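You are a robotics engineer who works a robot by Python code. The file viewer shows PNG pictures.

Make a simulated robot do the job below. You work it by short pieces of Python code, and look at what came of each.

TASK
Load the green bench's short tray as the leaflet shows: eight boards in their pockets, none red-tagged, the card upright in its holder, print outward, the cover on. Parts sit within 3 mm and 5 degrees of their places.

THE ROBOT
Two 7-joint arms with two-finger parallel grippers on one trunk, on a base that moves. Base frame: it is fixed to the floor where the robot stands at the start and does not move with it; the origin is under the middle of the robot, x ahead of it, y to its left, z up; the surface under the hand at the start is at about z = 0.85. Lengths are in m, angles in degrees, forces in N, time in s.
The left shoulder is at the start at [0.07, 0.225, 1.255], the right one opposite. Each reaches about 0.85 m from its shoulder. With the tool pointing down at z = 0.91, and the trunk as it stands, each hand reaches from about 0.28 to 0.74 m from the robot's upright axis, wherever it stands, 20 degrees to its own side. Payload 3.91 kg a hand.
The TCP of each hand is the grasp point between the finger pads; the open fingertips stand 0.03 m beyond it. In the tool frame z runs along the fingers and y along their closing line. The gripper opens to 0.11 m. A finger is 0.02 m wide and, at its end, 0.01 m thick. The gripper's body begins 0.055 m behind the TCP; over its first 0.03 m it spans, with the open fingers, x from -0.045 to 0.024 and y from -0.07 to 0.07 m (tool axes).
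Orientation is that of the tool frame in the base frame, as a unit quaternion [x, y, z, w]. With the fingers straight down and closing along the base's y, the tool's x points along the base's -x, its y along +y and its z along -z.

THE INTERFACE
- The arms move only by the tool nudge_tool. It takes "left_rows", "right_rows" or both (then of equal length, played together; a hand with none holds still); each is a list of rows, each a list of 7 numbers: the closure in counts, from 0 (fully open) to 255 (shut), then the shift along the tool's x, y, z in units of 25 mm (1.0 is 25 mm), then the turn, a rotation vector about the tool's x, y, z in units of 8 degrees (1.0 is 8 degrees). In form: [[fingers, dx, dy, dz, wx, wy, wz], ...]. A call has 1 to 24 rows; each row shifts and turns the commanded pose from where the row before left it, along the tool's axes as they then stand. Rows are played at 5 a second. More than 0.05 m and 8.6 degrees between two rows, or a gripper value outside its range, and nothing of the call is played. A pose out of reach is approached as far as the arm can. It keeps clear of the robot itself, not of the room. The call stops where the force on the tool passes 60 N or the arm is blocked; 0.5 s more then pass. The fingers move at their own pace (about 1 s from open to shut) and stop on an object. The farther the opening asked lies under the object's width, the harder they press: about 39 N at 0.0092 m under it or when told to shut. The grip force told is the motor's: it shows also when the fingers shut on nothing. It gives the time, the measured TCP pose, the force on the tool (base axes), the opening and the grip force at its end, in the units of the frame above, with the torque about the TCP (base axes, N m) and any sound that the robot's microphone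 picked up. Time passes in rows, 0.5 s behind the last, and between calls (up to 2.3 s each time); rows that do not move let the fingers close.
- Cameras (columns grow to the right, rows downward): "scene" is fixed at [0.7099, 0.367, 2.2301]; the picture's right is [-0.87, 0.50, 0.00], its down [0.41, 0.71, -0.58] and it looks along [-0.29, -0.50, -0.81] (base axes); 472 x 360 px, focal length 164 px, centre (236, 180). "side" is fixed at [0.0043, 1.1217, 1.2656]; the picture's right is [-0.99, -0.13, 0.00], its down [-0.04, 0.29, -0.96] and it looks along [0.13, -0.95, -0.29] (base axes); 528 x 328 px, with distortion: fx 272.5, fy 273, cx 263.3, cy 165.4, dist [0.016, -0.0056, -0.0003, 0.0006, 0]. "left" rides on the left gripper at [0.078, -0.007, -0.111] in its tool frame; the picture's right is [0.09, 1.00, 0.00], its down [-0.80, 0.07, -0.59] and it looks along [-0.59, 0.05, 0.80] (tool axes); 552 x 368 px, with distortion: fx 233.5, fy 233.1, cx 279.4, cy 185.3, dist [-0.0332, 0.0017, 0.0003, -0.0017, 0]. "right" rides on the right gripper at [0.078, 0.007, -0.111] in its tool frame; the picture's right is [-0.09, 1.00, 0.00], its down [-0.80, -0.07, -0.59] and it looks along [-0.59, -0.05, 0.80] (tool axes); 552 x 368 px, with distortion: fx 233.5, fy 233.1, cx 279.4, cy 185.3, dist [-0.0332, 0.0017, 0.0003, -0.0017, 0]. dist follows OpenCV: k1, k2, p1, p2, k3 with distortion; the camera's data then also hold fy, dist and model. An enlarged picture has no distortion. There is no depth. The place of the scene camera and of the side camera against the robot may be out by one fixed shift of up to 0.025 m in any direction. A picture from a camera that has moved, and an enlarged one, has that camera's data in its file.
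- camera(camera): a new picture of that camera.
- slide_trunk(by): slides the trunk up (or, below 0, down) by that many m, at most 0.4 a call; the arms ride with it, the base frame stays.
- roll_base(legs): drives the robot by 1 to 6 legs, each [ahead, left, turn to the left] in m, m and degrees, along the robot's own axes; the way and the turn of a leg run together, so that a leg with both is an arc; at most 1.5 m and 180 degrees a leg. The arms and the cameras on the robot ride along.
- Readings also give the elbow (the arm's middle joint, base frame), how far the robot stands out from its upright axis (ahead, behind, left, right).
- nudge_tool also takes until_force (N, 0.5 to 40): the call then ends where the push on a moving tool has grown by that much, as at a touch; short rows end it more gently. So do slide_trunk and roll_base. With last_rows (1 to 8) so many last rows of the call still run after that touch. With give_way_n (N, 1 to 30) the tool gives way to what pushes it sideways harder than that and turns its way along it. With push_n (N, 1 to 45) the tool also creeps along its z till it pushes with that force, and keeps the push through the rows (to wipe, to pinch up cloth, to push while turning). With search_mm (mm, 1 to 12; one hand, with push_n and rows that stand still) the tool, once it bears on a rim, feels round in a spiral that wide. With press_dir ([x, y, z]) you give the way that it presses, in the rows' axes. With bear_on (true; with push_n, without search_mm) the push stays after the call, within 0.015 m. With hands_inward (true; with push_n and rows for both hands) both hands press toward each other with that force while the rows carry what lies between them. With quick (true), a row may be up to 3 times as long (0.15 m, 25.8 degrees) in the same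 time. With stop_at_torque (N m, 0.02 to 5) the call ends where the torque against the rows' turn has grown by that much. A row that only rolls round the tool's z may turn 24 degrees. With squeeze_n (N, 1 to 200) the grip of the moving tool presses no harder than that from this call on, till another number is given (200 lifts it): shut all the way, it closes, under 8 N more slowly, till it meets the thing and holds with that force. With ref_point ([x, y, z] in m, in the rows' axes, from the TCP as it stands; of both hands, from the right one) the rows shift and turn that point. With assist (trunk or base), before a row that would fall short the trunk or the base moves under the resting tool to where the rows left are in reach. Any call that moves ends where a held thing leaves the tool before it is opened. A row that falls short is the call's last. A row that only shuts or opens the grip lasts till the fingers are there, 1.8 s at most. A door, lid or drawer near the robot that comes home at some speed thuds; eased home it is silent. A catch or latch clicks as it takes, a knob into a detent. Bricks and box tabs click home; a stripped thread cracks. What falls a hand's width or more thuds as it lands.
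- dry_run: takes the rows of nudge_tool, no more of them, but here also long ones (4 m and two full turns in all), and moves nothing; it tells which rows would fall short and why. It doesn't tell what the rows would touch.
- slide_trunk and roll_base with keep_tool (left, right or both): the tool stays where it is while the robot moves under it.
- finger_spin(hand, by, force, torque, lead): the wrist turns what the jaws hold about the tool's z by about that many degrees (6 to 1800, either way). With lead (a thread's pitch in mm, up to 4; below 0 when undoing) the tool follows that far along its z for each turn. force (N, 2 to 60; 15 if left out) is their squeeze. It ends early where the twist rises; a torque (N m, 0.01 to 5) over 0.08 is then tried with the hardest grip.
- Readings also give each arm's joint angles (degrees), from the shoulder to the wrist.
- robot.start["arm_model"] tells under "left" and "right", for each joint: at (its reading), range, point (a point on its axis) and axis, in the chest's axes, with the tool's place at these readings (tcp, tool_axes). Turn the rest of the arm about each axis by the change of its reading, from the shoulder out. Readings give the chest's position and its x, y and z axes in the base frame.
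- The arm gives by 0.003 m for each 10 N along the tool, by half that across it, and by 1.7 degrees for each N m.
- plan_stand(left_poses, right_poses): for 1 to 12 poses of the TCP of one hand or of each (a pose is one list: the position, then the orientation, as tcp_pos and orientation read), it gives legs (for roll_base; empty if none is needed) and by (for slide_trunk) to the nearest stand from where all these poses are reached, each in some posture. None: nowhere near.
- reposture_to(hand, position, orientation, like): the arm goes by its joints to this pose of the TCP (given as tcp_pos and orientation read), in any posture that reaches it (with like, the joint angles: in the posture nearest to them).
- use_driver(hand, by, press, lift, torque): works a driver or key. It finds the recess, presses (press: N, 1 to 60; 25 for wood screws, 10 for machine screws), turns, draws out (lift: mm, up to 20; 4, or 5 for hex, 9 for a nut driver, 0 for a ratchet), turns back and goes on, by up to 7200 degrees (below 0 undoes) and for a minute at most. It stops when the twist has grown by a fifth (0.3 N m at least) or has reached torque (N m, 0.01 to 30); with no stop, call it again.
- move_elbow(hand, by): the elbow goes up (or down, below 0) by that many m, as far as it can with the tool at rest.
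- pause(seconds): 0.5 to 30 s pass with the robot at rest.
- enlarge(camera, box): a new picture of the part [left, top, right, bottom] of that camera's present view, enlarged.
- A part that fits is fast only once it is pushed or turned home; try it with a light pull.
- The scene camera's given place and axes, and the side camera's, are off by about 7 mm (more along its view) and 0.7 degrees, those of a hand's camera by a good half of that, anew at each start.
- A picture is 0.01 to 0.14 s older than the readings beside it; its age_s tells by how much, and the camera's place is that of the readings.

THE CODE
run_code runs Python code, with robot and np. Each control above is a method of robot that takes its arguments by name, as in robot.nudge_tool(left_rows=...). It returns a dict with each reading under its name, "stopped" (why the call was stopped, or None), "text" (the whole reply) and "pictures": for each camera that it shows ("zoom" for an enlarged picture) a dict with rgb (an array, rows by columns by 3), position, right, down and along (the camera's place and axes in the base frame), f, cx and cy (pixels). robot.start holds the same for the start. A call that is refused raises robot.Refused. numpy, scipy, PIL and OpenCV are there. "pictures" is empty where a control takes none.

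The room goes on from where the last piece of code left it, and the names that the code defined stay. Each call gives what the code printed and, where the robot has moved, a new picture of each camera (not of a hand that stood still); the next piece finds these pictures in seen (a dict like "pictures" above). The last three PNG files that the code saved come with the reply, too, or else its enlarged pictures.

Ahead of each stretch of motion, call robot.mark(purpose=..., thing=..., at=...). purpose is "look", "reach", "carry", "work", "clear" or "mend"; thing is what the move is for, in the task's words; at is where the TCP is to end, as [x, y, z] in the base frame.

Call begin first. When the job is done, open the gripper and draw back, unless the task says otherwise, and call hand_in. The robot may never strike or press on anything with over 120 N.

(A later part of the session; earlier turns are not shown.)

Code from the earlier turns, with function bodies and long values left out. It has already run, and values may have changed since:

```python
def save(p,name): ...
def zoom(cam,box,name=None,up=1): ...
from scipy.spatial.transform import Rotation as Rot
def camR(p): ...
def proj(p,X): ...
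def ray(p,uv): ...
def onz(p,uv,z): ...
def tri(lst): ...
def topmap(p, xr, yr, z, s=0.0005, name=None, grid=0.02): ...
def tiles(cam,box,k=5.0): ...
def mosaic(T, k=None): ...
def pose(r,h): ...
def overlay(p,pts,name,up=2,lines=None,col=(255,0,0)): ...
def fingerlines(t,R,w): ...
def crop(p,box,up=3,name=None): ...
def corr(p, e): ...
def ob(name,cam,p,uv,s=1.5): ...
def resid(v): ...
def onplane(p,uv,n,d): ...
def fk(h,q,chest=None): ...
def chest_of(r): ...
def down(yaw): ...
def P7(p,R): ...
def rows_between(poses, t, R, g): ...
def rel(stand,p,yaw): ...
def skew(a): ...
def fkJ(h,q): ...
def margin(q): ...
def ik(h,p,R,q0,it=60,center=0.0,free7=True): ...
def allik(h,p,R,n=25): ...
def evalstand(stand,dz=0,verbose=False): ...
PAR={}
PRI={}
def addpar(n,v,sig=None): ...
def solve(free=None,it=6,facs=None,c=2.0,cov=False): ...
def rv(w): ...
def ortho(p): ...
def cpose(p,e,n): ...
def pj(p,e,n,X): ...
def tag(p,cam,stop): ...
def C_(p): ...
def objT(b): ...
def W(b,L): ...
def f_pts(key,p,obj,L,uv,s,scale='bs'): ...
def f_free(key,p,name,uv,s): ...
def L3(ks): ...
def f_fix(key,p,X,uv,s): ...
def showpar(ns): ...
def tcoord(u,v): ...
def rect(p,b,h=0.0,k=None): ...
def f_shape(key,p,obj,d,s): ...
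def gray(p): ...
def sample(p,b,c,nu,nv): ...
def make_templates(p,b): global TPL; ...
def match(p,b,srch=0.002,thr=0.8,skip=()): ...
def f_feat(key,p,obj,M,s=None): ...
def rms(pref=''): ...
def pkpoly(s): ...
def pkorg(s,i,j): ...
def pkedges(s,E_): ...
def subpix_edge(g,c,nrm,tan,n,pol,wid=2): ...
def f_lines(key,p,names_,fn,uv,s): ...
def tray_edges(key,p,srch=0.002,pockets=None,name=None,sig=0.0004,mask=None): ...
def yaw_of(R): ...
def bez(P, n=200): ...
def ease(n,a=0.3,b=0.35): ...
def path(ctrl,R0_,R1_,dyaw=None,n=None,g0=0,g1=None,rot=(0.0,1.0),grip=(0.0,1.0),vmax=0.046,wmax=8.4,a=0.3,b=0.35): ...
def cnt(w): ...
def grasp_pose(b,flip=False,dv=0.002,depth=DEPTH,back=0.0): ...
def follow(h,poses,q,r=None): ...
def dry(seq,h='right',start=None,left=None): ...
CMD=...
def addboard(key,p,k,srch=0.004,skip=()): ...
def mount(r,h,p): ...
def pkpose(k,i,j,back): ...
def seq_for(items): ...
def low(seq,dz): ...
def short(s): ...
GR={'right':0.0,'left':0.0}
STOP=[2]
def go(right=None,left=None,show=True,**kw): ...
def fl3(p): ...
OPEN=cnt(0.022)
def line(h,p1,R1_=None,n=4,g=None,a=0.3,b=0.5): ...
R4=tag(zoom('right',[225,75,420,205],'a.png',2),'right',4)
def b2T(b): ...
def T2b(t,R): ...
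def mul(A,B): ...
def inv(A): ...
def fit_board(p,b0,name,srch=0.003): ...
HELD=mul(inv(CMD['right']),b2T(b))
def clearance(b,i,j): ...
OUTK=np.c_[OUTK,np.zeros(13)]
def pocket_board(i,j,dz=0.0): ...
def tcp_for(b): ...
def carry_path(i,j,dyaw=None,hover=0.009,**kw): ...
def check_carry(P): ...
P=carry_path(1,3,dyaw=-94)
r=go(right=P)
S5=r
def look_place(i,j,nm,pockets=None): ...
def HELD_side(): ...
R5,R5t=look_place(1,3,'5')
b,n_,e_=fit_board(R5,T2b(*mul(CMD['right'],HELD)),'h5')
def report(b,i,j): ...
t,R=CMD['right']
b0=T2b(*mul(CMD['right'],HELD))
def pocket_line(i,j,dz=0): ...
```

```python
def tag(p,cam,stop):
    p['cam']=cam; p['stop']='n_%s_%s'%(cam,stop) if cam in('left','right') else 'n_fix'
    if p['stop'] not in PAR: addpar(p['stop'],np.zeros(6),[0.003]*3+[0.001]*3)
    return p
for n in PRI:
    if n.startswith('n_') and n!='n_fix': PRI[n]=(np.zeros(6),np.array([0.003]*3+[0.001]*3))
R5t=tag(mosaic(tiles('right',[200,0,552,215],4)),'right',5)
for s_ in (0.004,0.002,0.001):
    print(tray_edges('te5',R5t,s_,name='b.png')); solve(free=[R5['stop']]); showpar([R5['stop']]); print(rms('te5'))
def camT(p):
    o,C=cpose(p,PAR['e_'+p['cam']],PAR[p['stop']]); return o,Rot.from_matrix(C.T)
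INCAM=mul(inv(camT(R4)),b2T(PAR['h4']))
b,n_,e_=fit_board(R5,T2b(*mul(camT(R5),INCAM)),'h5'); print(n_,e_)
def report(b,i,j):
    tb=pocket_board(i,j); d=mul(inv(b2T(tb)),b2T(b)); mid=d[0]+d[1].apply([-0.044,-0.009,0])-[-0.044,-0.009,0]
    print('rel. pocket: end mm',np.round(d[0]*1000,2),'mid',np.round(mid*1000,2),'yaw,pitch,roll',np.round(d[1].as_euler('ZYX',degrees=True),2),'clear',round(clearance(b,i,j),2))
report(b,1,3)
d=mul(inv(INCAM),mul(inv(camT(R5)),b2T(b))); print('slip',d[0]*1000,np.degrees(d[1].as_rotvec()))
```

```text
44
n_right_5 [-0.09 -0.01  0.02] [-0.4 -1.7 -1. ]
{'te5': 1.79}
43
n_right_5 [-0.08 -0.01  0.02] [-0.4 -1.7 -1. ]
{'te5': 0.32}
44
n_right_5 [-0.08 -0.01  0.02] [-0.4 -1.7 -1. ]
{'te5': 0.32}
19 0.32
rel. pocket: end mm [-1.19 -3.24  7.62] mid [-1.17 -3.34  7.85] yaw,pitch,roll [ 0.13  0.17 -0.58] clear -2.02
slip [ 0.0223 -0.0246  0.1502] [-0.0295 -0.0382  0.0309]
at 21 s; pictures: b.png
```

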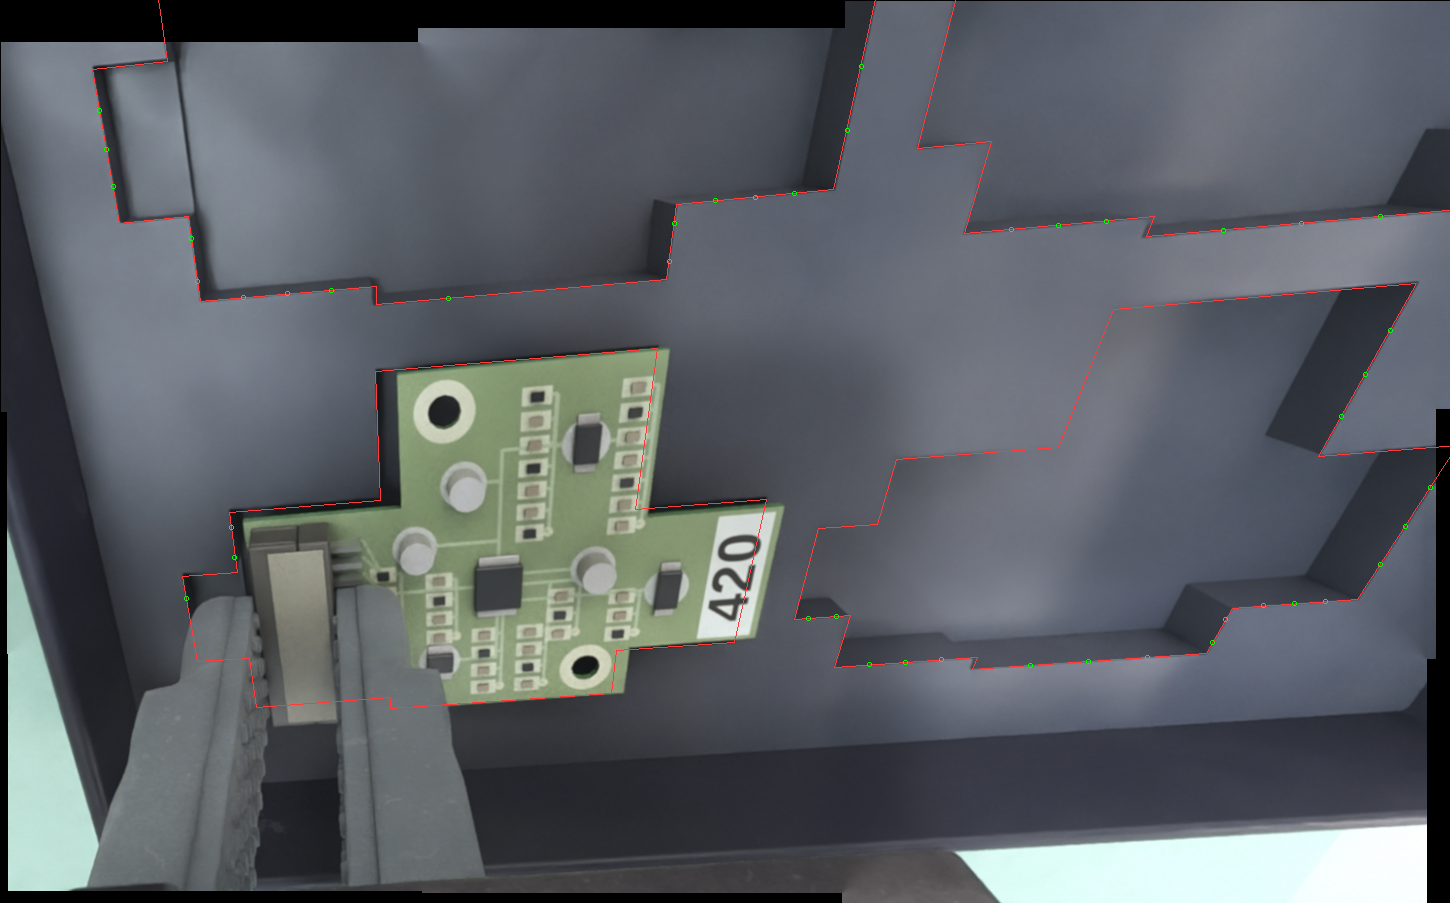

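```python
print(solve(it=4)); showpar([n for n in PAR if n[:2] in('e_','n_') or n in('tray','pk','bs','zrail','bH')])
b,n_,e_=fit_board(R5,PAR['h5'],'h5'); report(b,1,3)
def corrected(b,target):
    D=mul(b2T(target),inv(b2T(b))); return mul(D,CMD['right'])
p,Rp=corrected(b,pocket_board(1,3,0.0030))
print((p-CMD['right'][0])*1000,np.degrees((Rp*CMD['right'][1].inv()).as_rotvec()))
r=go(right=line('right',p,Rp,3))
R6=tag(zoom('right',[215,75,420,212]),'right',STOP[0]); R6t=tag(mosaic(tiles('right',[200,0,552,215],4)),'right',STOP[0])
for s_ in (0.004,0.0015): tray_edges('te6',R6t,s_); solve(free=[R6['stop']])
showpar([R6['stop']]); print(rms('te6'))
b,n_,e_=fit_board(R6,T2b(*mul(camT(R6),INCAM)),'h6'); report(b,1,3)
overlay(C_(R6),[],'a.png',2,[pocket_line(1,3)])
```

```text
166.68890763854898
e_left [0.07 0.31 0.16] [2.9 4.  7.8]
e_right [ 0.09  0.06 -0.08] [2.4 2.5 4.3]
e_scene [-0.54  0.33  0.03] [-0.5  8.4  2.5]
e_side [ 0.08 -0.05  0.41] [-6.8  3.7 22.5]
bs [0.994]
n_right_1 [-0.01  0.03  0.04] [-0.3  1.   0.4]
n_left_1 [-0.08  0.08  0.02] [0.1 0.  0.5]
n_right_0 [ 0.07 -0.06 -0.03] [0.1 0.1 0.5]
n_left_0 [0.11 0.03 0.04] [ 0.2  0.4 -0.3]
n_fix [-0.  0.  0.] [-0.  0.  0.]
bH [ 0.8254 -0.579   0.8682] [7.5 0.  0. ]
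zrail [0.8683]
pk [ 0.01   -0.026  -0.0265 -0.0698 -0.0918  0.0198  0.0088 -0.0088 -0.0403 -0.0148  0.0128  0.0223  0.1118  0.072   0.011 ]
tray [ 0.47   -0.3697  0.8874] [ 6.1 -0.  -0. ]
n_right_2 [ 0.    0.03 -0.06] [ 0.3 -0.4 -0.5]
n_right_3 [0.04 0.06 0.03] [ 0.2  0.3 -0. ]
n_right_4 [ 0. -0. -0.] [-0. -0. -0.]
n_right_5 [-0.06 -0.04 -0.01] [-0.1 -0.7 -0.3]
rel. pocket: end mm [-1.26 -3.23  7.87] mid [-1.24 -3.33  8.07] yaw,pitch,roll [ 0.13  0.13 -0.58] clear -1.95
[ 0.8808  2.9918 -4.8519] [ 0.5925 -0.0711 -0.1336]
right t 21.7 pos [ 0.548  -0.1407  0.9271] err mm [-1.2 -0.6  0.9] deg [-0.4  -0.01  0.13] F [-0.5, -0.7, -0.8] M [-0.03, 0.0, 0.03] w 0.0125 g 14.0 q [99.7, 12.0, -114.0, 92.6, -67.4, 8.0, 93.5]
STOPPED None {"right joints allow a turn about the tool's z of": [80.0, -280.0]}
n_right_6 [ 0.07 -0.04 -0.03] [ 1.1 -1.5 -0.3]
{'te6': 0.18}
rel. pocket: end mm [-1.14  0.62  3.87] mid [-1.12  0.53  3.77] yaw,pitch,roll [ 0.13 -0.16 -0.18] clear 0.74
at 22 s; pictures: scene, right, side, a.png
```

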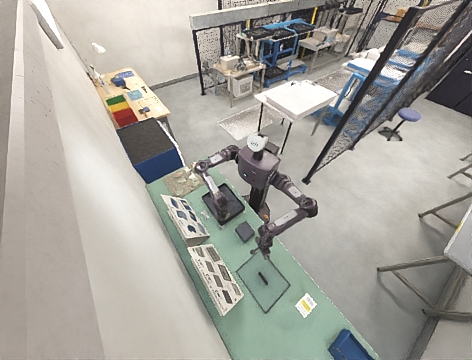

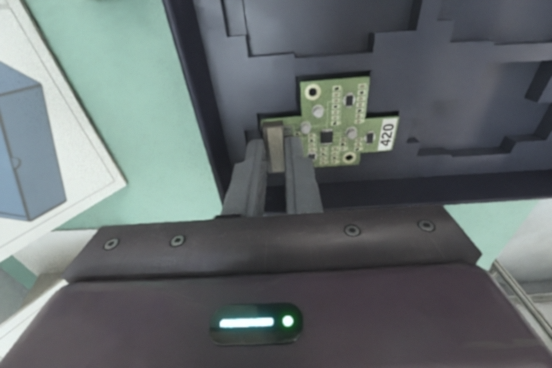

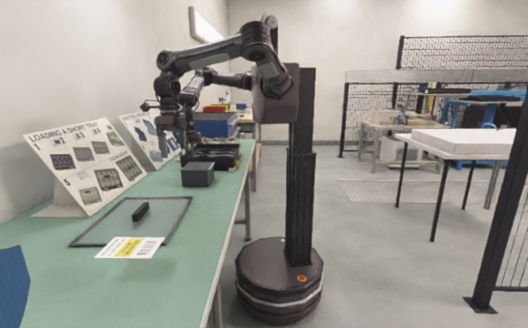

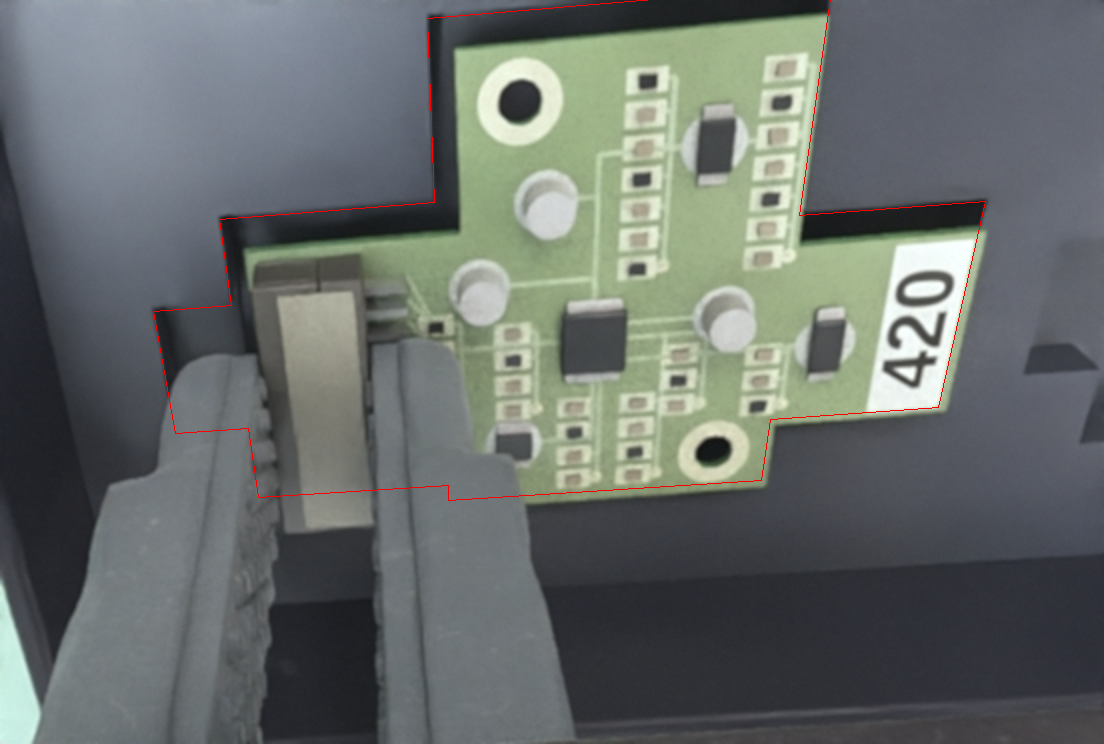

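```python
def resync(h,r):
    CMD[h]=pose(r,h)
p1,Rp=corrected(b,pocket_board(1,3,0.0020)); p1=p1+np.array([0.0003,0,0])
dz=[0,0.003,0.005,0.006,0.007,0.008,0.009]
P=[(p1-[0,0,d],Rp,255) for d in dz]
r=go(right=P,until_force=3.0); print(r['text'].split('\n')[:3])
def look_held(i,j,save_=True):
    s=STOP[0]; side=HELD_side()
    pb=tag(zoom('right',[215,75,420,212] if side>0 else [130,100,335,237]),'right',s); pt=tag(mosaic(tiles('right',[200,0,552,215] if side>0 else [0,0,352,215],4)),'right',s)
    for s_ in (0.004,0.0015): n1=tray_edges('te%d'%s,pt,s_); solve(free=[pb['stop']])
    b,n_,e_=fit_board(pb,T2b(*mul(camT(pb),INCAM)),'h%d'%s); print('edges',n1,rms('te%d'%s),'feats',n_,e_); showpar([pb['stop']]); report(b,i,j)
    d=mul(inv(INCAM),mul(inv(camT(pb)),b2T(b))); print('slip',np.round(d[0]*1000,2),np.round(np.degrees(d[1].as_rotvec()),2))
    if save_: overlay(C_(pb),[],'a.png',2,[pocket_line(i,j)])
    return b,pb,pt
b,pb,pt=look_held(1,3)
```

```text
right t 23.6 pos [ 0.5496 -0.1417  0.9186] err mm [-1.2 -1.   3.3] deg [-0.09  0.   -0.07] F [0.6, 0.4, 0.7] M [-0.03, 0.02, 0.01] w 0.0125 g 14.0 q [98.6, 12.6, -114.3, 92.1, -66.5, 7.3, 93.1]
STOPPED stopped in row 7 (right hand): the force on the tool changed by as much as was asked; the commanded pose now lies on the row's line, as far along as the tool got {"right joints allow a turn about the tool's z of": [80.0, -280.0], 'stopped in row 7 (right hand)': "the force on the tool changed by as much as was asked; the commanded pose now lies on the row's line, as far along as the tool got"}
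['time: 23.6', 'left_tcp_pos: [0.4387, 0.2412, 1.0578]', 'left_orientation: [0.999, -0.044, 0.0, 0.004]']
edges 51 {'te7': 0.18} feats 20 0.38
n_right_7 [-0.01  0.    0.04] [ 0.7 -0.  -0.8]
rel. pocket: end mm [ 0.92 -0.51 -4.26] mid [ 0.87 -0.23 -4.35] yaw,pitch,roll [-0.36 -0.05  0.33] clear 0.69
slip [ 0.04  0.1  -0.02] [-0.05 -0.14 -0.  ]
at 24 s; pictures: scene, right, side, a.png
```

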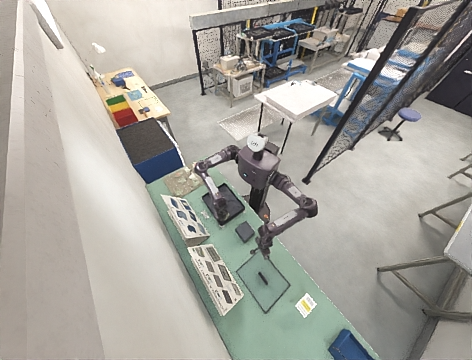

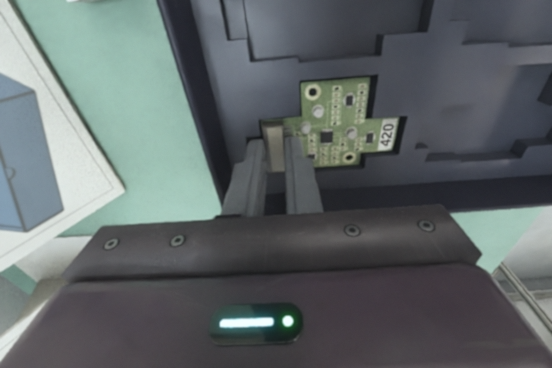

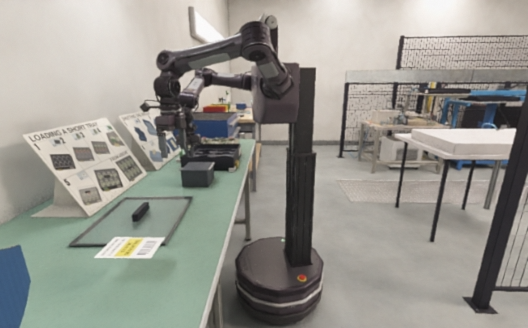

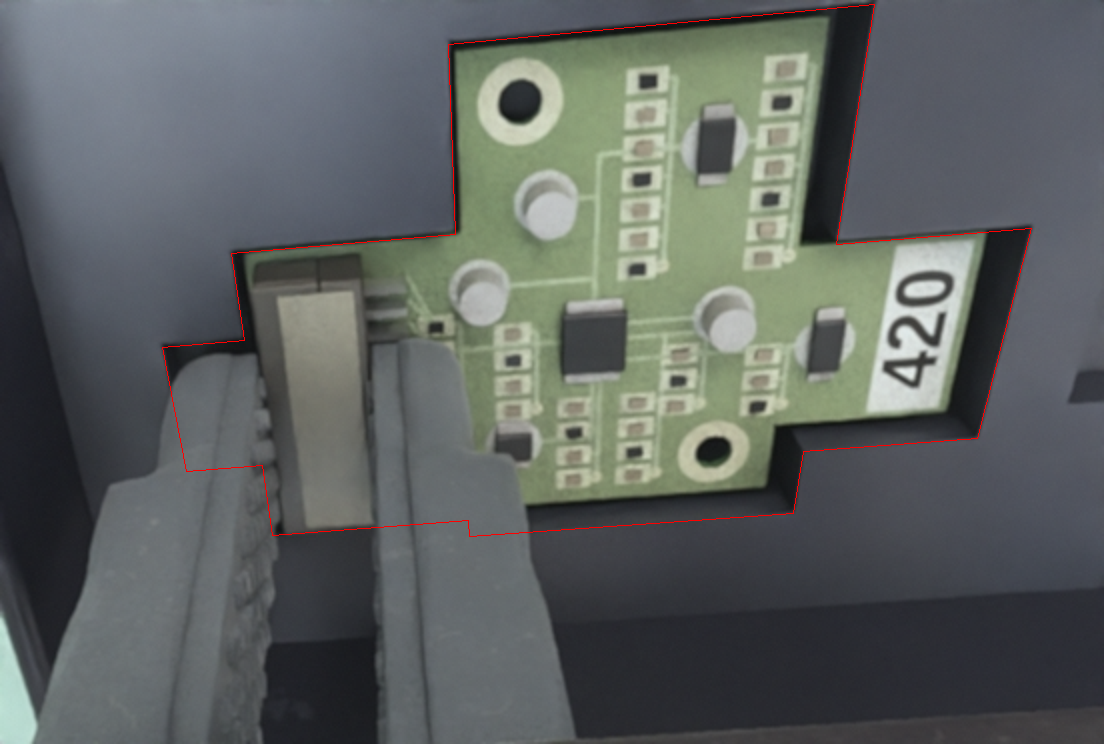

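```python
t,R=CMD['right']; CMD['right']=(np.r_[t[:2],0.9178],R)
robot.mark(purpose='clear',thing='first board',at=fl3(CMD['right'][0]+[0,0,0.0005]))
REL=cnt(0.019)
r=go(right=[(CMD['right'][0],R,REL)])
def look_seated(i,j,name='a.png'):
    s=STOP[0]; side=HELD_side()
    pb=tag(zoom('right',[215,75,420,212] if side>0 else [130,100,335,237]),'right',s); pt=tag(mosaic(tiles('right',[200,0,552,215] if side>0 else [0,0,352,215],4)),'right',s)
    for s_ in (0.004,0.0015): n1=tray_edges('te%d'%s,pt,s_); solve(free=[pb['stop']])
    b,n_,e_=fit_board(pb,pocket_board(i,j,-0.009),'s%d%d'%(i,j),0.005); print('edges',n1,'feats',n_,e_); report(b,i,j)
    overlay(C_(pb),[],name,2,[pocket_line(i,j)])
look_seated(1,3)
```

```text
right t 24.2 pos [ 0.5493 -0.1413  0.9186] err mm [-1.5 -0.6  0.8] deg [-0.17  0.08 -0.07] F [-1.2, -0.9, 2.1] M [-0.04, -0.05, -0.01] w 0.0192 g 0.0 q [98.6, 12.4, -114.4, 91.9, -66.5, 7.4, 93.0]
STOPPED None {'left_mean force': [-0.42, 0.11, -0.11], 'right_mean force': [-0.39, -0.36, 1.04], "right joints allow a turn about the tool's z of": [80.0, -280.0]}
edges 51 feats 17 0.45
rel. pocket: end mm [ 0.33 -0.14 -9.64] mid [ 0.29  0.06 -9.6 ] yaw,pitch,roll [-0.26 -0.03 -0.43] clear 1.24
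at 24 s; pictures: scene, right, side, a.png
```

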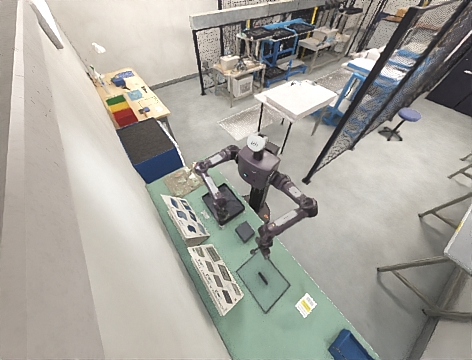

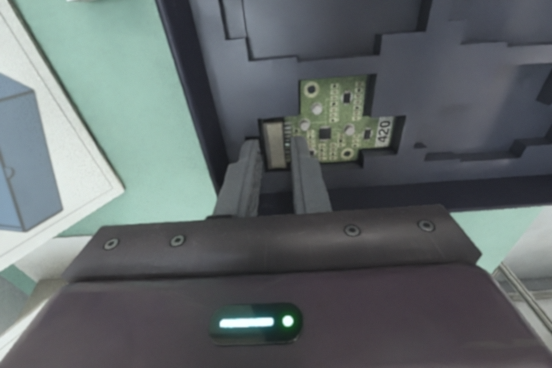

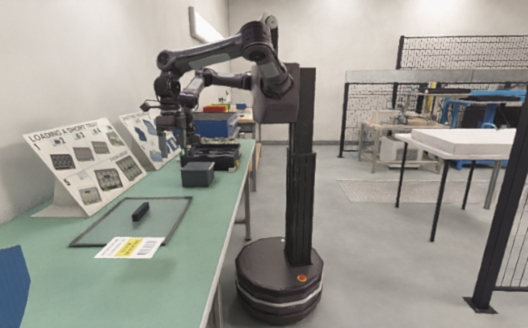

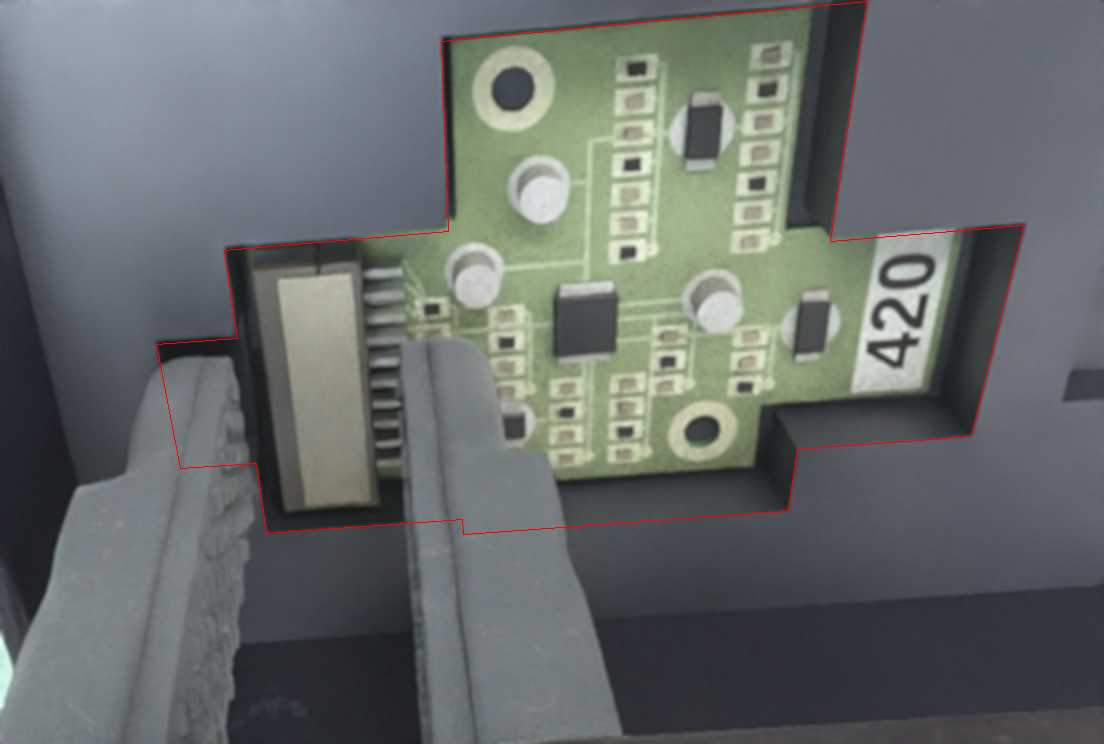

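```python
def handpts(w):
    P=[]
    for s in (-1,1):
        for z,th in ((0.03,0.01),(0.0,0.016),(-0.055,0.02)):
            P+=[(x,s*(w/2+y),z) for x in (-0.01,0.01) for y in (0,th)]
    P+=[(x,y,z) for x in (-0.045,0.024) for y in (-0.07,0,0.07) for z in (-0.055,-0.09,-0.12)]
    P+=[(x,y,z) for x in (0.06,0.105) for y in (-0.03,0.03) for z in (-0.09,-0.14)]
    P+=[(0.055*np.cos(a),0.055*np.sin(a),z) for a in np.arange(0,6.28,0.52) for z in (-0.14,-0.2,-0.25)]
    return np.array(P)
LF=[np.array([[0.6934,-0.074,0.857],[0.7474,-0.4927,0.853],[0.8406,-0.0572,1.116]]),np.array([[0.645,0.41,0.855],[0.69,-0.02,0.855],[0.79,0.425,1.116]])]
def dist_rect(X,Rr):
    o=Rr[0]; a=Rr[1]-o; b=Rr[2]-o; la,lb=np.linalg.norm(a),np.linalg.norm(b); a=a/la; b=b/lb
    d=X-o; return np.linalg.norm(d-np.clip(d@a,0,la)[:,None]*a-np.clip(d@b,0,lb)[:,None]*b,axis=1).min()
def check_hand(P,h='right'):
    seq=[(CMD[h][0],CMD[h][1],GR[h])]+list(P); dl=1; dr=1; t0,Rm=objT(PAR['tray'])
    for A,B in zip(seq[:-1],seq[1:]):
        for s in np.linspace(0,1,5):
            T=(A[0]+(B[0]-A[0])*s,A[1]*Rot.from_rotvec((A[1].inv()*B[1]).as_rotvec()*s)); w=max(0.013,0.11*(1-A[2]/255))
            X=T[0]+T[1].apply(handpts(w)); dl=min(dl,*[dist_rect(X,q) for q in LF]); L=(X-t0)@Rm
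            du=np.maximum(-0.115-L[:,0],L[:,0]-0.137); dv=np.maximum(-0.055-L[:,1],L[:,1]-0.259)
            dh=np.where((du<0)&(dv<0),-np.maximum(du,dv),np.hypot(np.maximum(du,0),np.maximum(dv,0)))
            dr=min(dr,np.hypot(dh,np.maximum(0,X[:,2]-0.918)).min())
    return 'leaflet %.3f rim %.3f'%(dl,dr)
def reach_path(k,flip=False,dyaw=None,via=None,back=0.014,zc=0.975,**kw):
    t,R=CMD['right']; p,Rg=grasp_pose(PAR['b'+k],flip,back=back); ax=Rg.apply([0,0,-1]); d=p-t
    mid=[np.r_[v,zc] for v in via] if via else [np.r_[t[:2]+d[:2]*0.5,zc+0.005]]
    pe=p+ax*0.04; pe[2]=max(pe[2],0.955)
    ctrl=[t,t+[0,0,0.03],np.r_[t[:2]+(mid[0][:2]-t[:2])*0.08,zc]]+mid+[pe+np.r_[(mid[-1][:2]-pe[:2])*0.1,0],p+ax*0.018,p]
    return path(ctrl,R,Rg,dyaw=dyaw,g0=GR['right'],g1=OPEN,grip=(0.25,0.3),rot=kw.pop('rot',(0.16,0.88)),a=0.25,b=0.3,**kw)
UC=-0.0077
P=reach_path('H',via=[(0.60,-0.40),(0.70,-0.575)]); print(len(P),check_hand(P),robot.dry_run(right_rows=rows_between(P,*CMD['right'],0))['text'])
robot.mark(purpose='reach',thing='second board',at=fl3(grasp_pose(PAR['bH'])[0]))
r=go(right=P)
MOUNT=None
def mount_est():
    # camera (as fitted) in the tool frame: nominal mount and the fitted mount error
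    o=np.array([0.0784,0.0070,-0.1111]); C=np.array([[-0.0885,0.9961,0.0002],[-0.8008,-0.071,-0.5947],[-0.5924,-0.0528,0.8039]]); U,_,Vt=np.linalg.svd(C); C=U@Vt
    e=PAR['e_right']; return o+e[3:]@C,Rot.from_matrix((rv(e[:3]).T@C).T)
def look_pick(k,flip=False,name='a.png'):
    s=STOP[0]; pb=tag(zoom('right',[235,55,420,178] if not flip else [135,80,320,203]),'right',s)
    b,n_,e_=fit_board(pb,PAR['b'+k],'g%d'%s,0.005); tool=mul(camT(pb),inv(mount_est()))
    want=grasp_pose(b,flip); d=mul(inv(want),tool)
    print('feats',n_,e_,'board moved',np.round((b-PAR['b'+k])[:3]*1000,1),np.round(np.degrees((b-PAR['b'+k])[3:]),1),'| tool rel. grasp mm',np.round(d[0]*1000,2),np.round(np.degrees(d[1].as_rotvec()),2))
    overlay(C_(pb),[],name,2,[W(b,OUTK)]+fingerlines(*tool,0.022))
    return mul(CMD['right'],inv(d)),b
G_,b=look_pick('H')
```

```text
17 leaflet 0.040 rim 0.007 every row is in reach
right t 29.4 pos [ 0.8162 -0.5781  0.9149] err mm [-1.3 -0.1 -1.7] deg [-0.11  0.22  0.23] F [0.0, 0.1, -0.2] M [-0.04, 0.0, 0.0] w 0.0211 g 0.0 q [94.2, 44.3, -127.7, 41.3, -67.6, 27.5, 13.7]
STOPPED None {"right joints allow a turn about the tool's z of": [180.0, -190.0]}
feats 17 0.32 board moved [ 0.   1.7 -1.5] [0.  0.1 0.1] | tool rel. grasp mm [  0.63   0.94 -13.35] [-0.04  0.19 -0.13]
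at 29 s; pictures: scene, right, side, a.png
```

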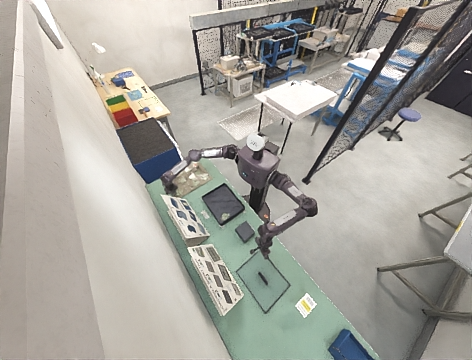

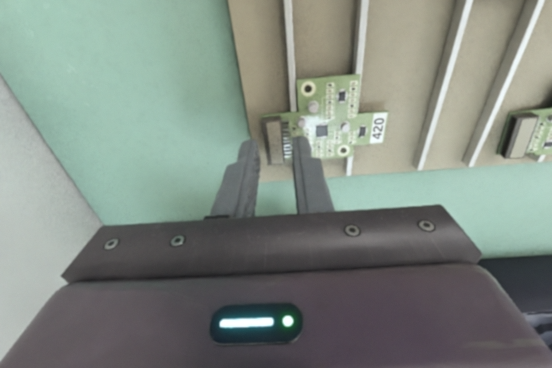

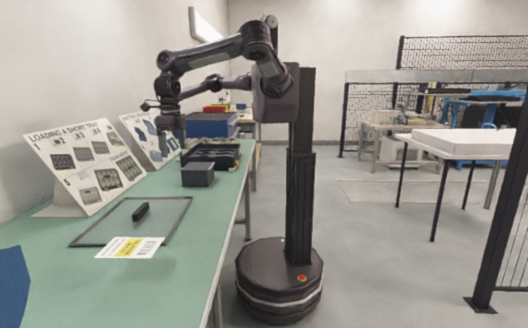

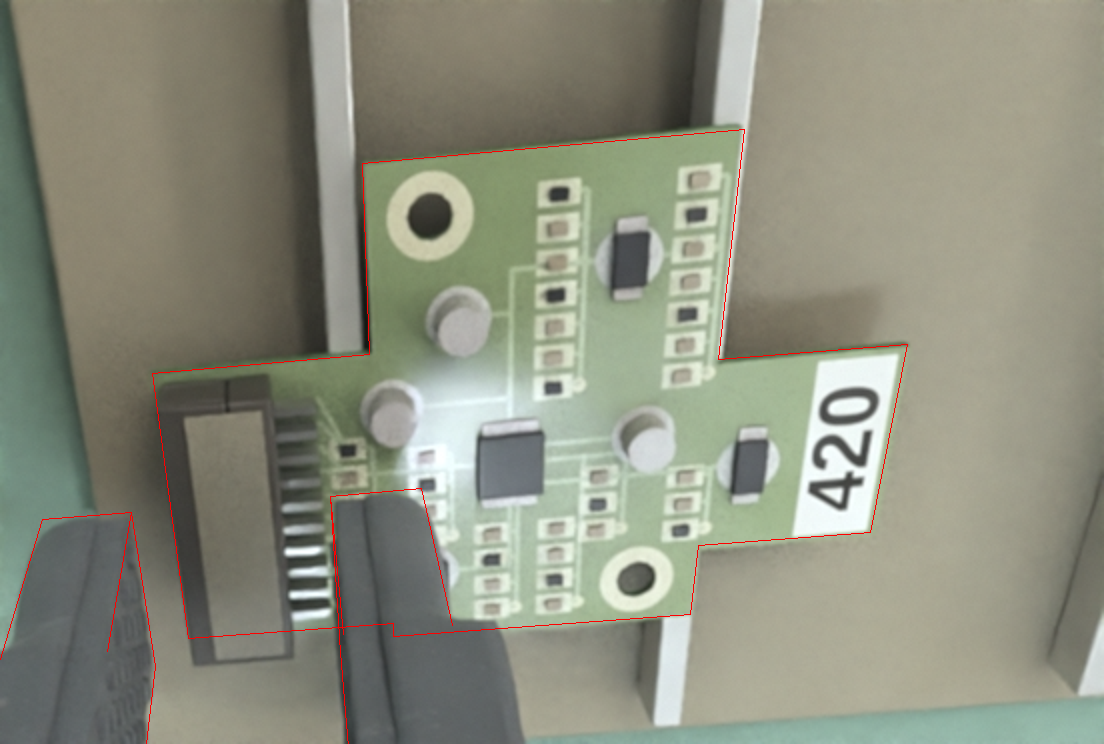

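```python
def pinch(G_,b,flip=False,thing='board'):
    global INCAM,HELD
    p,Rg=G_; robot.mark(purpose='reach',thing=thing,at=fl3(p))
    r=go(right=line('right',p,Rg,3)+[(p,Rg,GR['right']),(p,Rg,255)],squeeze_n=16)
    s=STOP[0]; pb=tag(zoom('right',[215,75,420,212] if not flip else [130,100,335,237]),'right',s)
    t_,R_=grasp_pose(np.zeros(6),flip); nominal=inv((t_,R_))
    b2,n_,e_=fit_board(pb,T2b(*mul(mul(camT(pb),inv(mount_est())),nominal)),'c%d'%s,0.004)
    INCAM=mul(inv(camT(pb)),b2T(b2)); HELD=mul(mount_est(),INCAM); d=mul(inv(nominal),HELD)
    print('feats',n_,e_,'in hand vs nominal mm',np.round(d[0]*1000,2),np.round(d[1].as_euler('ZYX',degrees=True),2))
    ok=0.0115<r['right_width']<0.0136 and not r['stopped'] and abs(d[0][2])<0.002
    return ok
def carry_path(i,j,dyaw=None,hover=0.006,via=None,zc=0.982,**kw):
    t,R=CMD['right']; p,Rp=tcp_for(pocket_board(i,j,hover)); d=p-t; up=np.array([0,0,1.0])
    mid=[np.r_[v,zc] for v in via] if via else [np.r_[t[:2]+d[:2]*0.5,zc+0.008]]
    ctrl=[t,t+up*0.035,np.r_[t[:2]+(mid[0][:2]-t[:2])*0.1,zc]]+mid+[np.r_[p[:2]+(mid[-1][:2]-p[:2])*0.06,zc],p+[0,0,0.025],p]
    return path(ctrl,R,Rp,dyaw=dyaw,g0=255,rot=kw.pop('rot',(0.16,0.84)),a=0.25,b=0.3,**kw)
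OPEN=REL=GR['right']
if pinch(G_,b,thing='second board'):
    P=carry_path(1,2,via=[(0.71,-0.57),(0.61,-0.42)]); dr=robot.dry_run(right_rows=rows_between(P,*CMD['right'],255))['text']; print(len(P),check_carry(P),check_hand(P),dr)
    if dr.startswith('every') and check_carry(P)>0.012:
        robot.mark(purpose='carry',thing='second board to its pocket in the far row',at=fl3(tcp_for(pocket_board(1,2,-0.004))[0]))
        r=go(right=P); b,pb,pt=look_held(1,2)
```

```text
right t 31.4 pos [ 0.819  -0.5773  0.9034] err mm [ 0.7 -0.1  0.1] deg [0.08 0.5  0.36] F [0.2, 0.4, 0.6] M [-0.03, 0.01, -0.05] w 0.0121 g 13.8 q [92.0, 43.3, -127.6, 39.3, -66.3, 28.6, 13.6]
STOPPED None {'left_mean force': [0.04, 0.08, 0.25], 'right_mean force': [-0.15, 0.08, 0.06], "right joints allow a turn about the tool's z of": [180.0, -200.0]}
feats 18 0.28 in hand vs nominal mm [-0.17 -0.95 -0.79] [-0.46  0.04 -0.2 ]
16 0.02663884668081029 leaflet 0.039 rim 0.016 every row is in reach
right t 35.7 pos [ 0.5572 -0.2151  0.9286] err mm [ 1.2 -2.5  0.1] deg [-0.36  0.01  0.25] F [-0.2, -0.5, 0.2] M [-0.03, 0.02, 0.01] w 0.0121 g 14.1 q [102.4, 25.2, -116.5, 104.0, -66.8, 5.6, 90.6]
STOPPED None {"right joints allow a turn about the tool's z of": [80.0, -270.0]}
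edges 56 {'te11': 0.19} feats 19 0.33
n_right_11 [ 0.05 -0.04 -0.06] [ 0.3 -1.1 -0. ]
rel. pocket: end mm [-0.21 -2.31  7.56] mid [-0.18 -2.49  7.5 ] yaw,pitch,roll [ 0.24 -0.17 -0.5 ] clear -1.17
slip [ 0.05 -0.08  0.37] [-0.17 -0.15 -0.05]
at 36 s; pictures: scene, right, side, a.png
```

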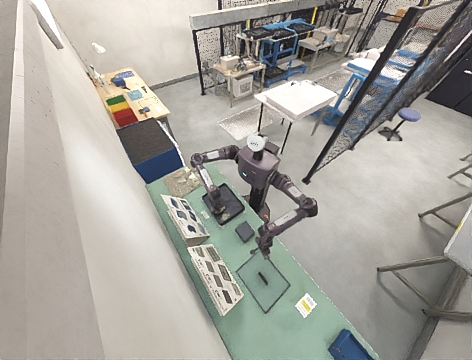

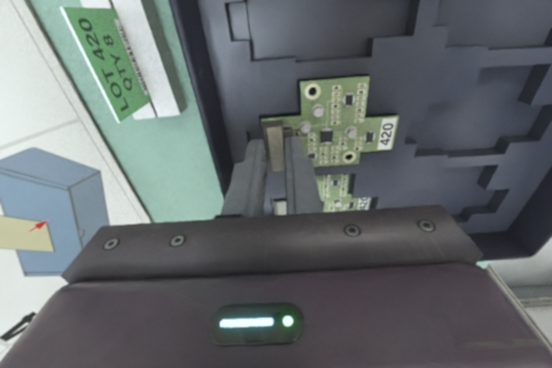

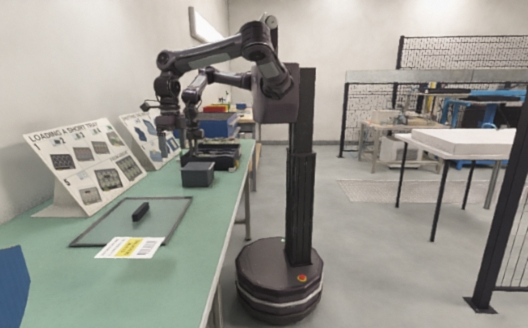

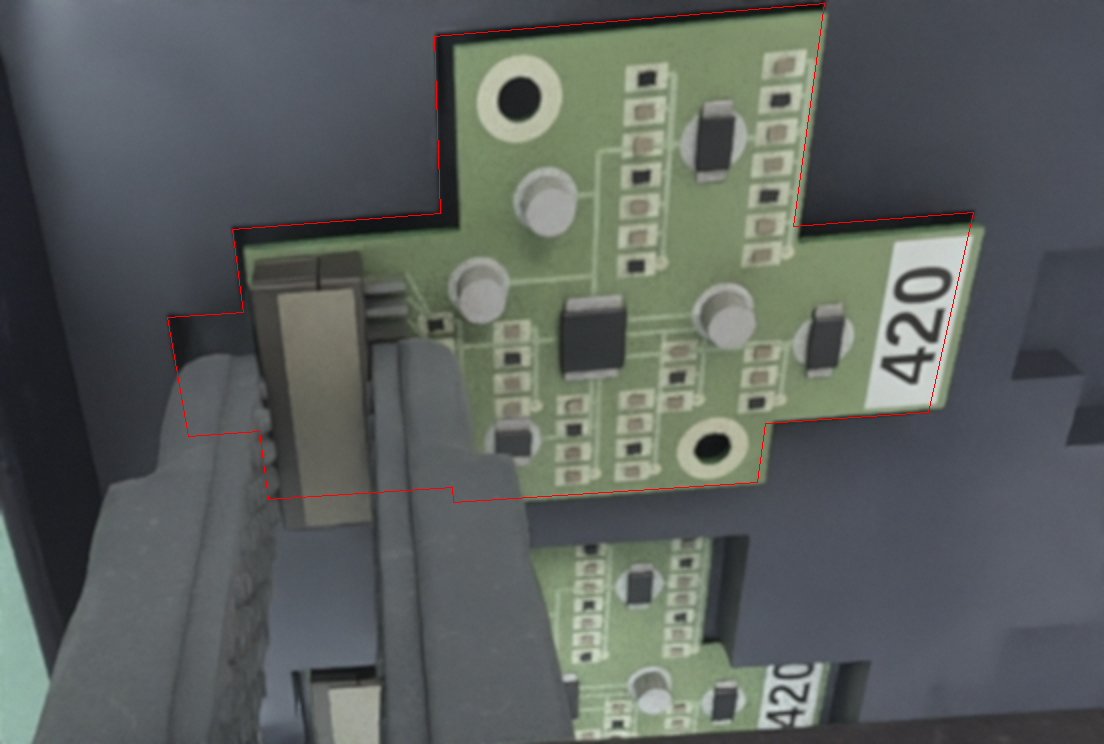

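```python
CARD1=tag(zoom('right',[45,0,225,120]),'right',STOP[0]); save(crop(CARD1,(0,0,552,368),2),'b.png')
p,Rp=corrected(b,pocket_board(1,2,0.0033))
r=go(right=line('right',p,Rp,3)); b,pb,pt=look_held(1,2)
```

```text
right t 36.5 pos [ 0.5576 -0.2111  0.9259] err mm [ 1.5 -0.6  1.6] deg [-0.05 -0.01 -0.08] F [-1.0, 0.5, 0.8] M [-0.02, 0.01, 0.02] w 0.0121 g 14.0 q [101.6, 25.2, -116.5, 103.7, -66.1, 5.1, 90.9]
STOPPED None {"right joints allow a turn about the tool's z of": [80.0, -270.0]}
edges 59 {'te12': 0.19} feats 19 0.31
n_right_12 [ 0.05 -0.04 -0.05] [ 0.2 -0.8 -0.6]
rel. pocket: end mm [-0.99  1.09  3.03] mid [-1.03  1.29  3.  ] yaw,pitch,roll [-0.25  0.    0.19] clear 0.32
slip [ 0.05 -0.1   0.37] [-0.15 -0.14 -0.06]
at 37 s; pictures: scene, right, side, b.png, a.png
```

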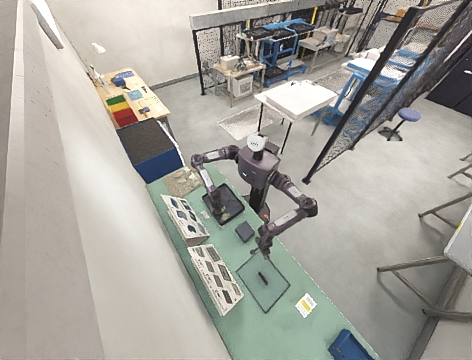

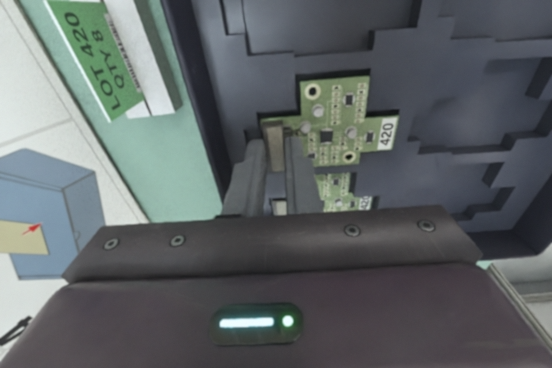

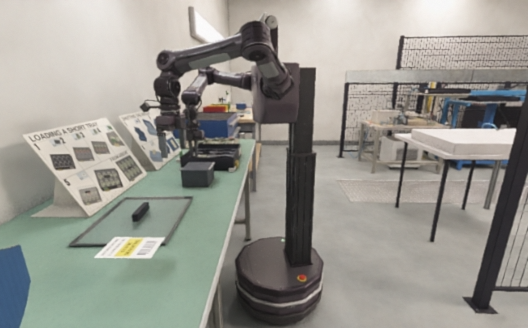

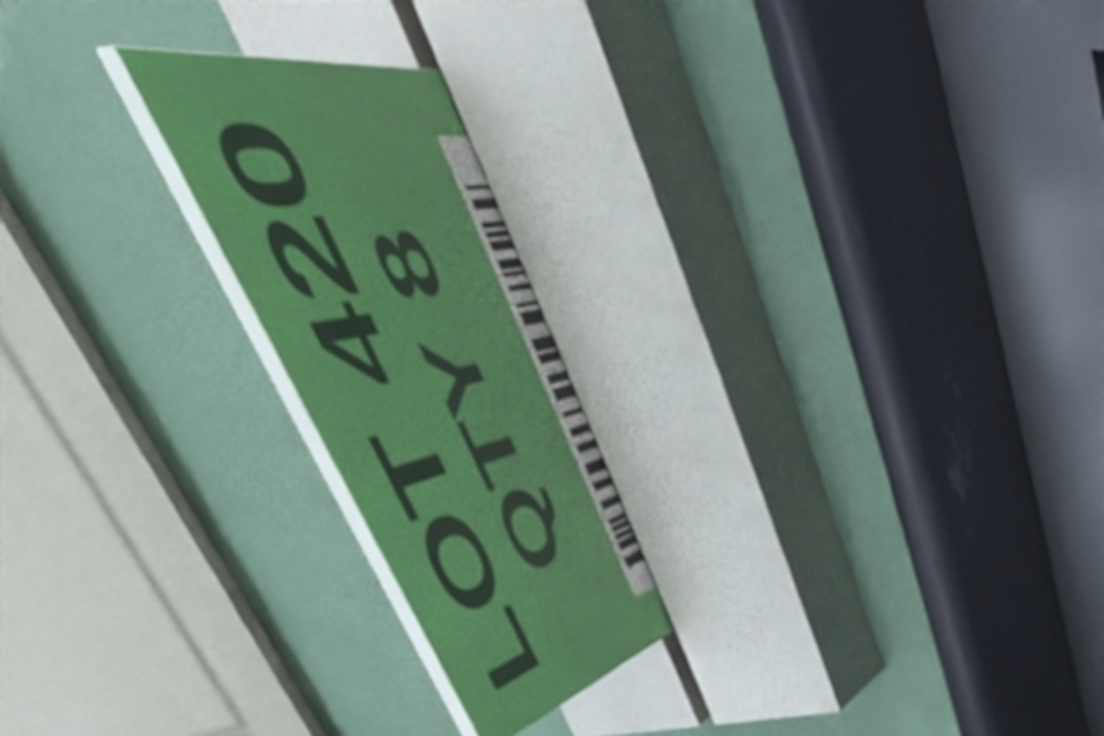

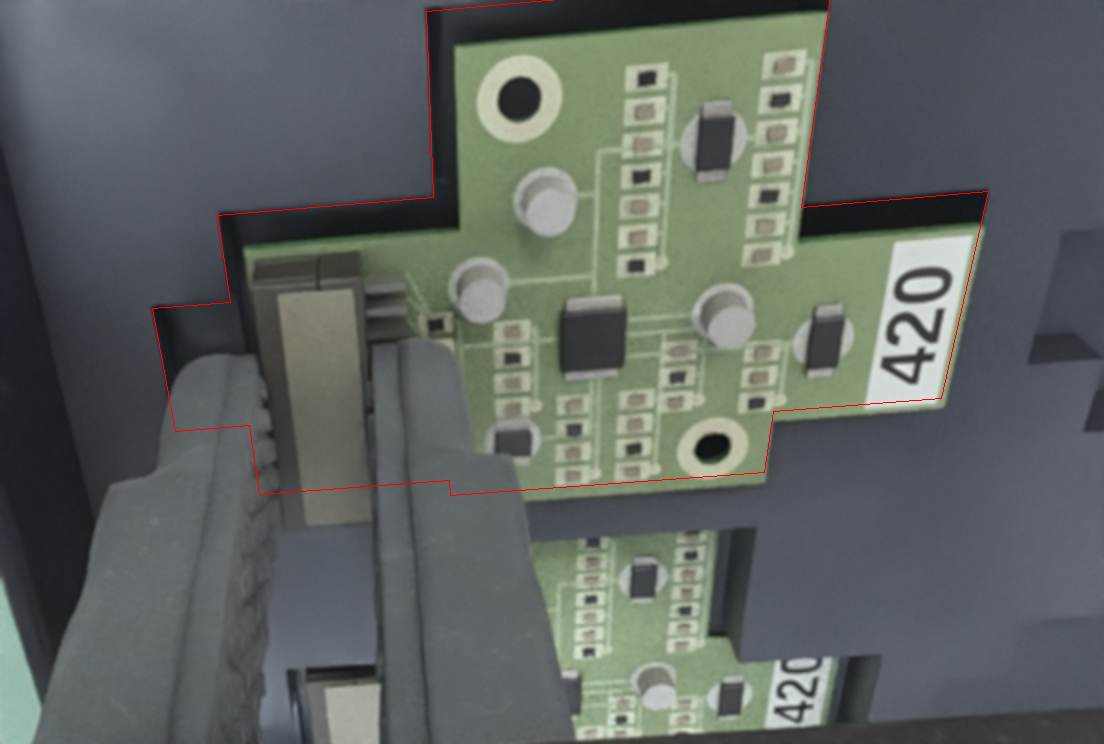

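```python
def gap_of(pb,b):
    Hh=mul(mount_est(),mul(inv(camT(pb)),b2T(b))); return (Hh[0]+Hh[1].apply([0.002,0,0]))[2]-0.03
print('gap G',gap_of(R6,PAR['h6']),'gap H',gap_of(pb,b))
def insert(i,j,b,pb,gain=0.65,extra=0.0):
    gap=gap_of(pb,b); t,R=CMD['right']
    pf,Rf=corrected(b,pocket_board(i,j,0.0)); z0=pf[2]
    pf=t+(pf-t)*gain; Rf=R*Rot.from_rotvec((R.inv()*Rf).as_rotvec()*gain)
    h_now=t[2]-z0; zs=[min(h_now,max(0.0028,h_now-0.003)),0.0012,-0.0012,-gap*0.7,-gap+0.0004-extra]
    P=[(np.r_[pf[:2],z0+z],Rf,255) for z in zs]
    r=go(right=P,until_force=4.0)
    if r['stopped']: CMD['right']=(np.r_[pf[:2],r['right_tcp_pos'][2]-0.0005],Rf)
    return look_held(i,j)
b,pb,pt=insert(1,2,b,pb)
def inside(b,i,j):
    d=mul(inv(b2T(pocket_board(i,j))),b2T(b)); zt=(d[0]+d[1].apply(OUTK))[:,2]
    return zt.max()<-0.0005 and clearance(b,i,j)>-0.3
def release(i,j,thing):
    t,R=CMD['right']; robot.mark(purpose='clear',thing=thing,at=fl3(t))
    r=go(right=[(t,R,REL)]); look_seated(i,j,'b.png')
if inside(b,1,2): release(1,2,'second board')
```

```text
gap G 0.004465877618447543 gap H 0.004812373032159693
right t 37.9 pos [ 0.5562 -0.2116  0.9177] err mm [-0.6 -0.5  0.8] deg [ 0.08  0.01 -0.24] F [-0.5, 0.6, 1.0] M [0.07, -0.03, 0.07] w 0.0121 g 14.1 q [100.7, 25.2, -116.9, 103.2, -65.5, 4.3, 90.4]
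STOPPED None {"right joints allow a turn about the tool's z of": [90.0, -270.0]}
edges 61 {'te13': 0.19} feats 19 0.37
n_right_13 [-0.03  0.09 -0.09] [ 2.  -0.1  0.3]
rel. pocket: end mm [-0.78 -0.21 -4.71] mid [-0.81 -0.05 -4.74] yaw,pitch,roll [-0.21 -0.04 -0.01] clear 1.0
slip [ 0.04 -0.02  0.31] [-0.35 -0.16 -0.02]
right t 38.6 pos [ 0.556  -0.2112  0.9179] err mm [-0.8 -0.1  1. ] deg [-0.01  0.08  0.33] F [-0.9, -1.2, 2.6] M [-0.02, -0.02, -0.02] w 0.0221 g 0.1 q [100.7, 25.0, -116.9, 103.0, -65.5, 4.5, 90.1]
STOPPED None {'left_mean force': [-0.09, 0.07, 0.29], 'right_mean force': [-0.39, 0.12, 0.8], "right joints allow a turn about the tool's z of": [90.0, -270.0]}
edges 65 feats 15 0.52
rel. pocket: end mm [-1.65  0.26 -9.83] mid [-1.61  0.06 -9.72] yaw,pitch,roll [ 0.26  0.04 -0.47] clear 0.19
at 39 s; pictures: scene, right, side, a.png, b.png
```

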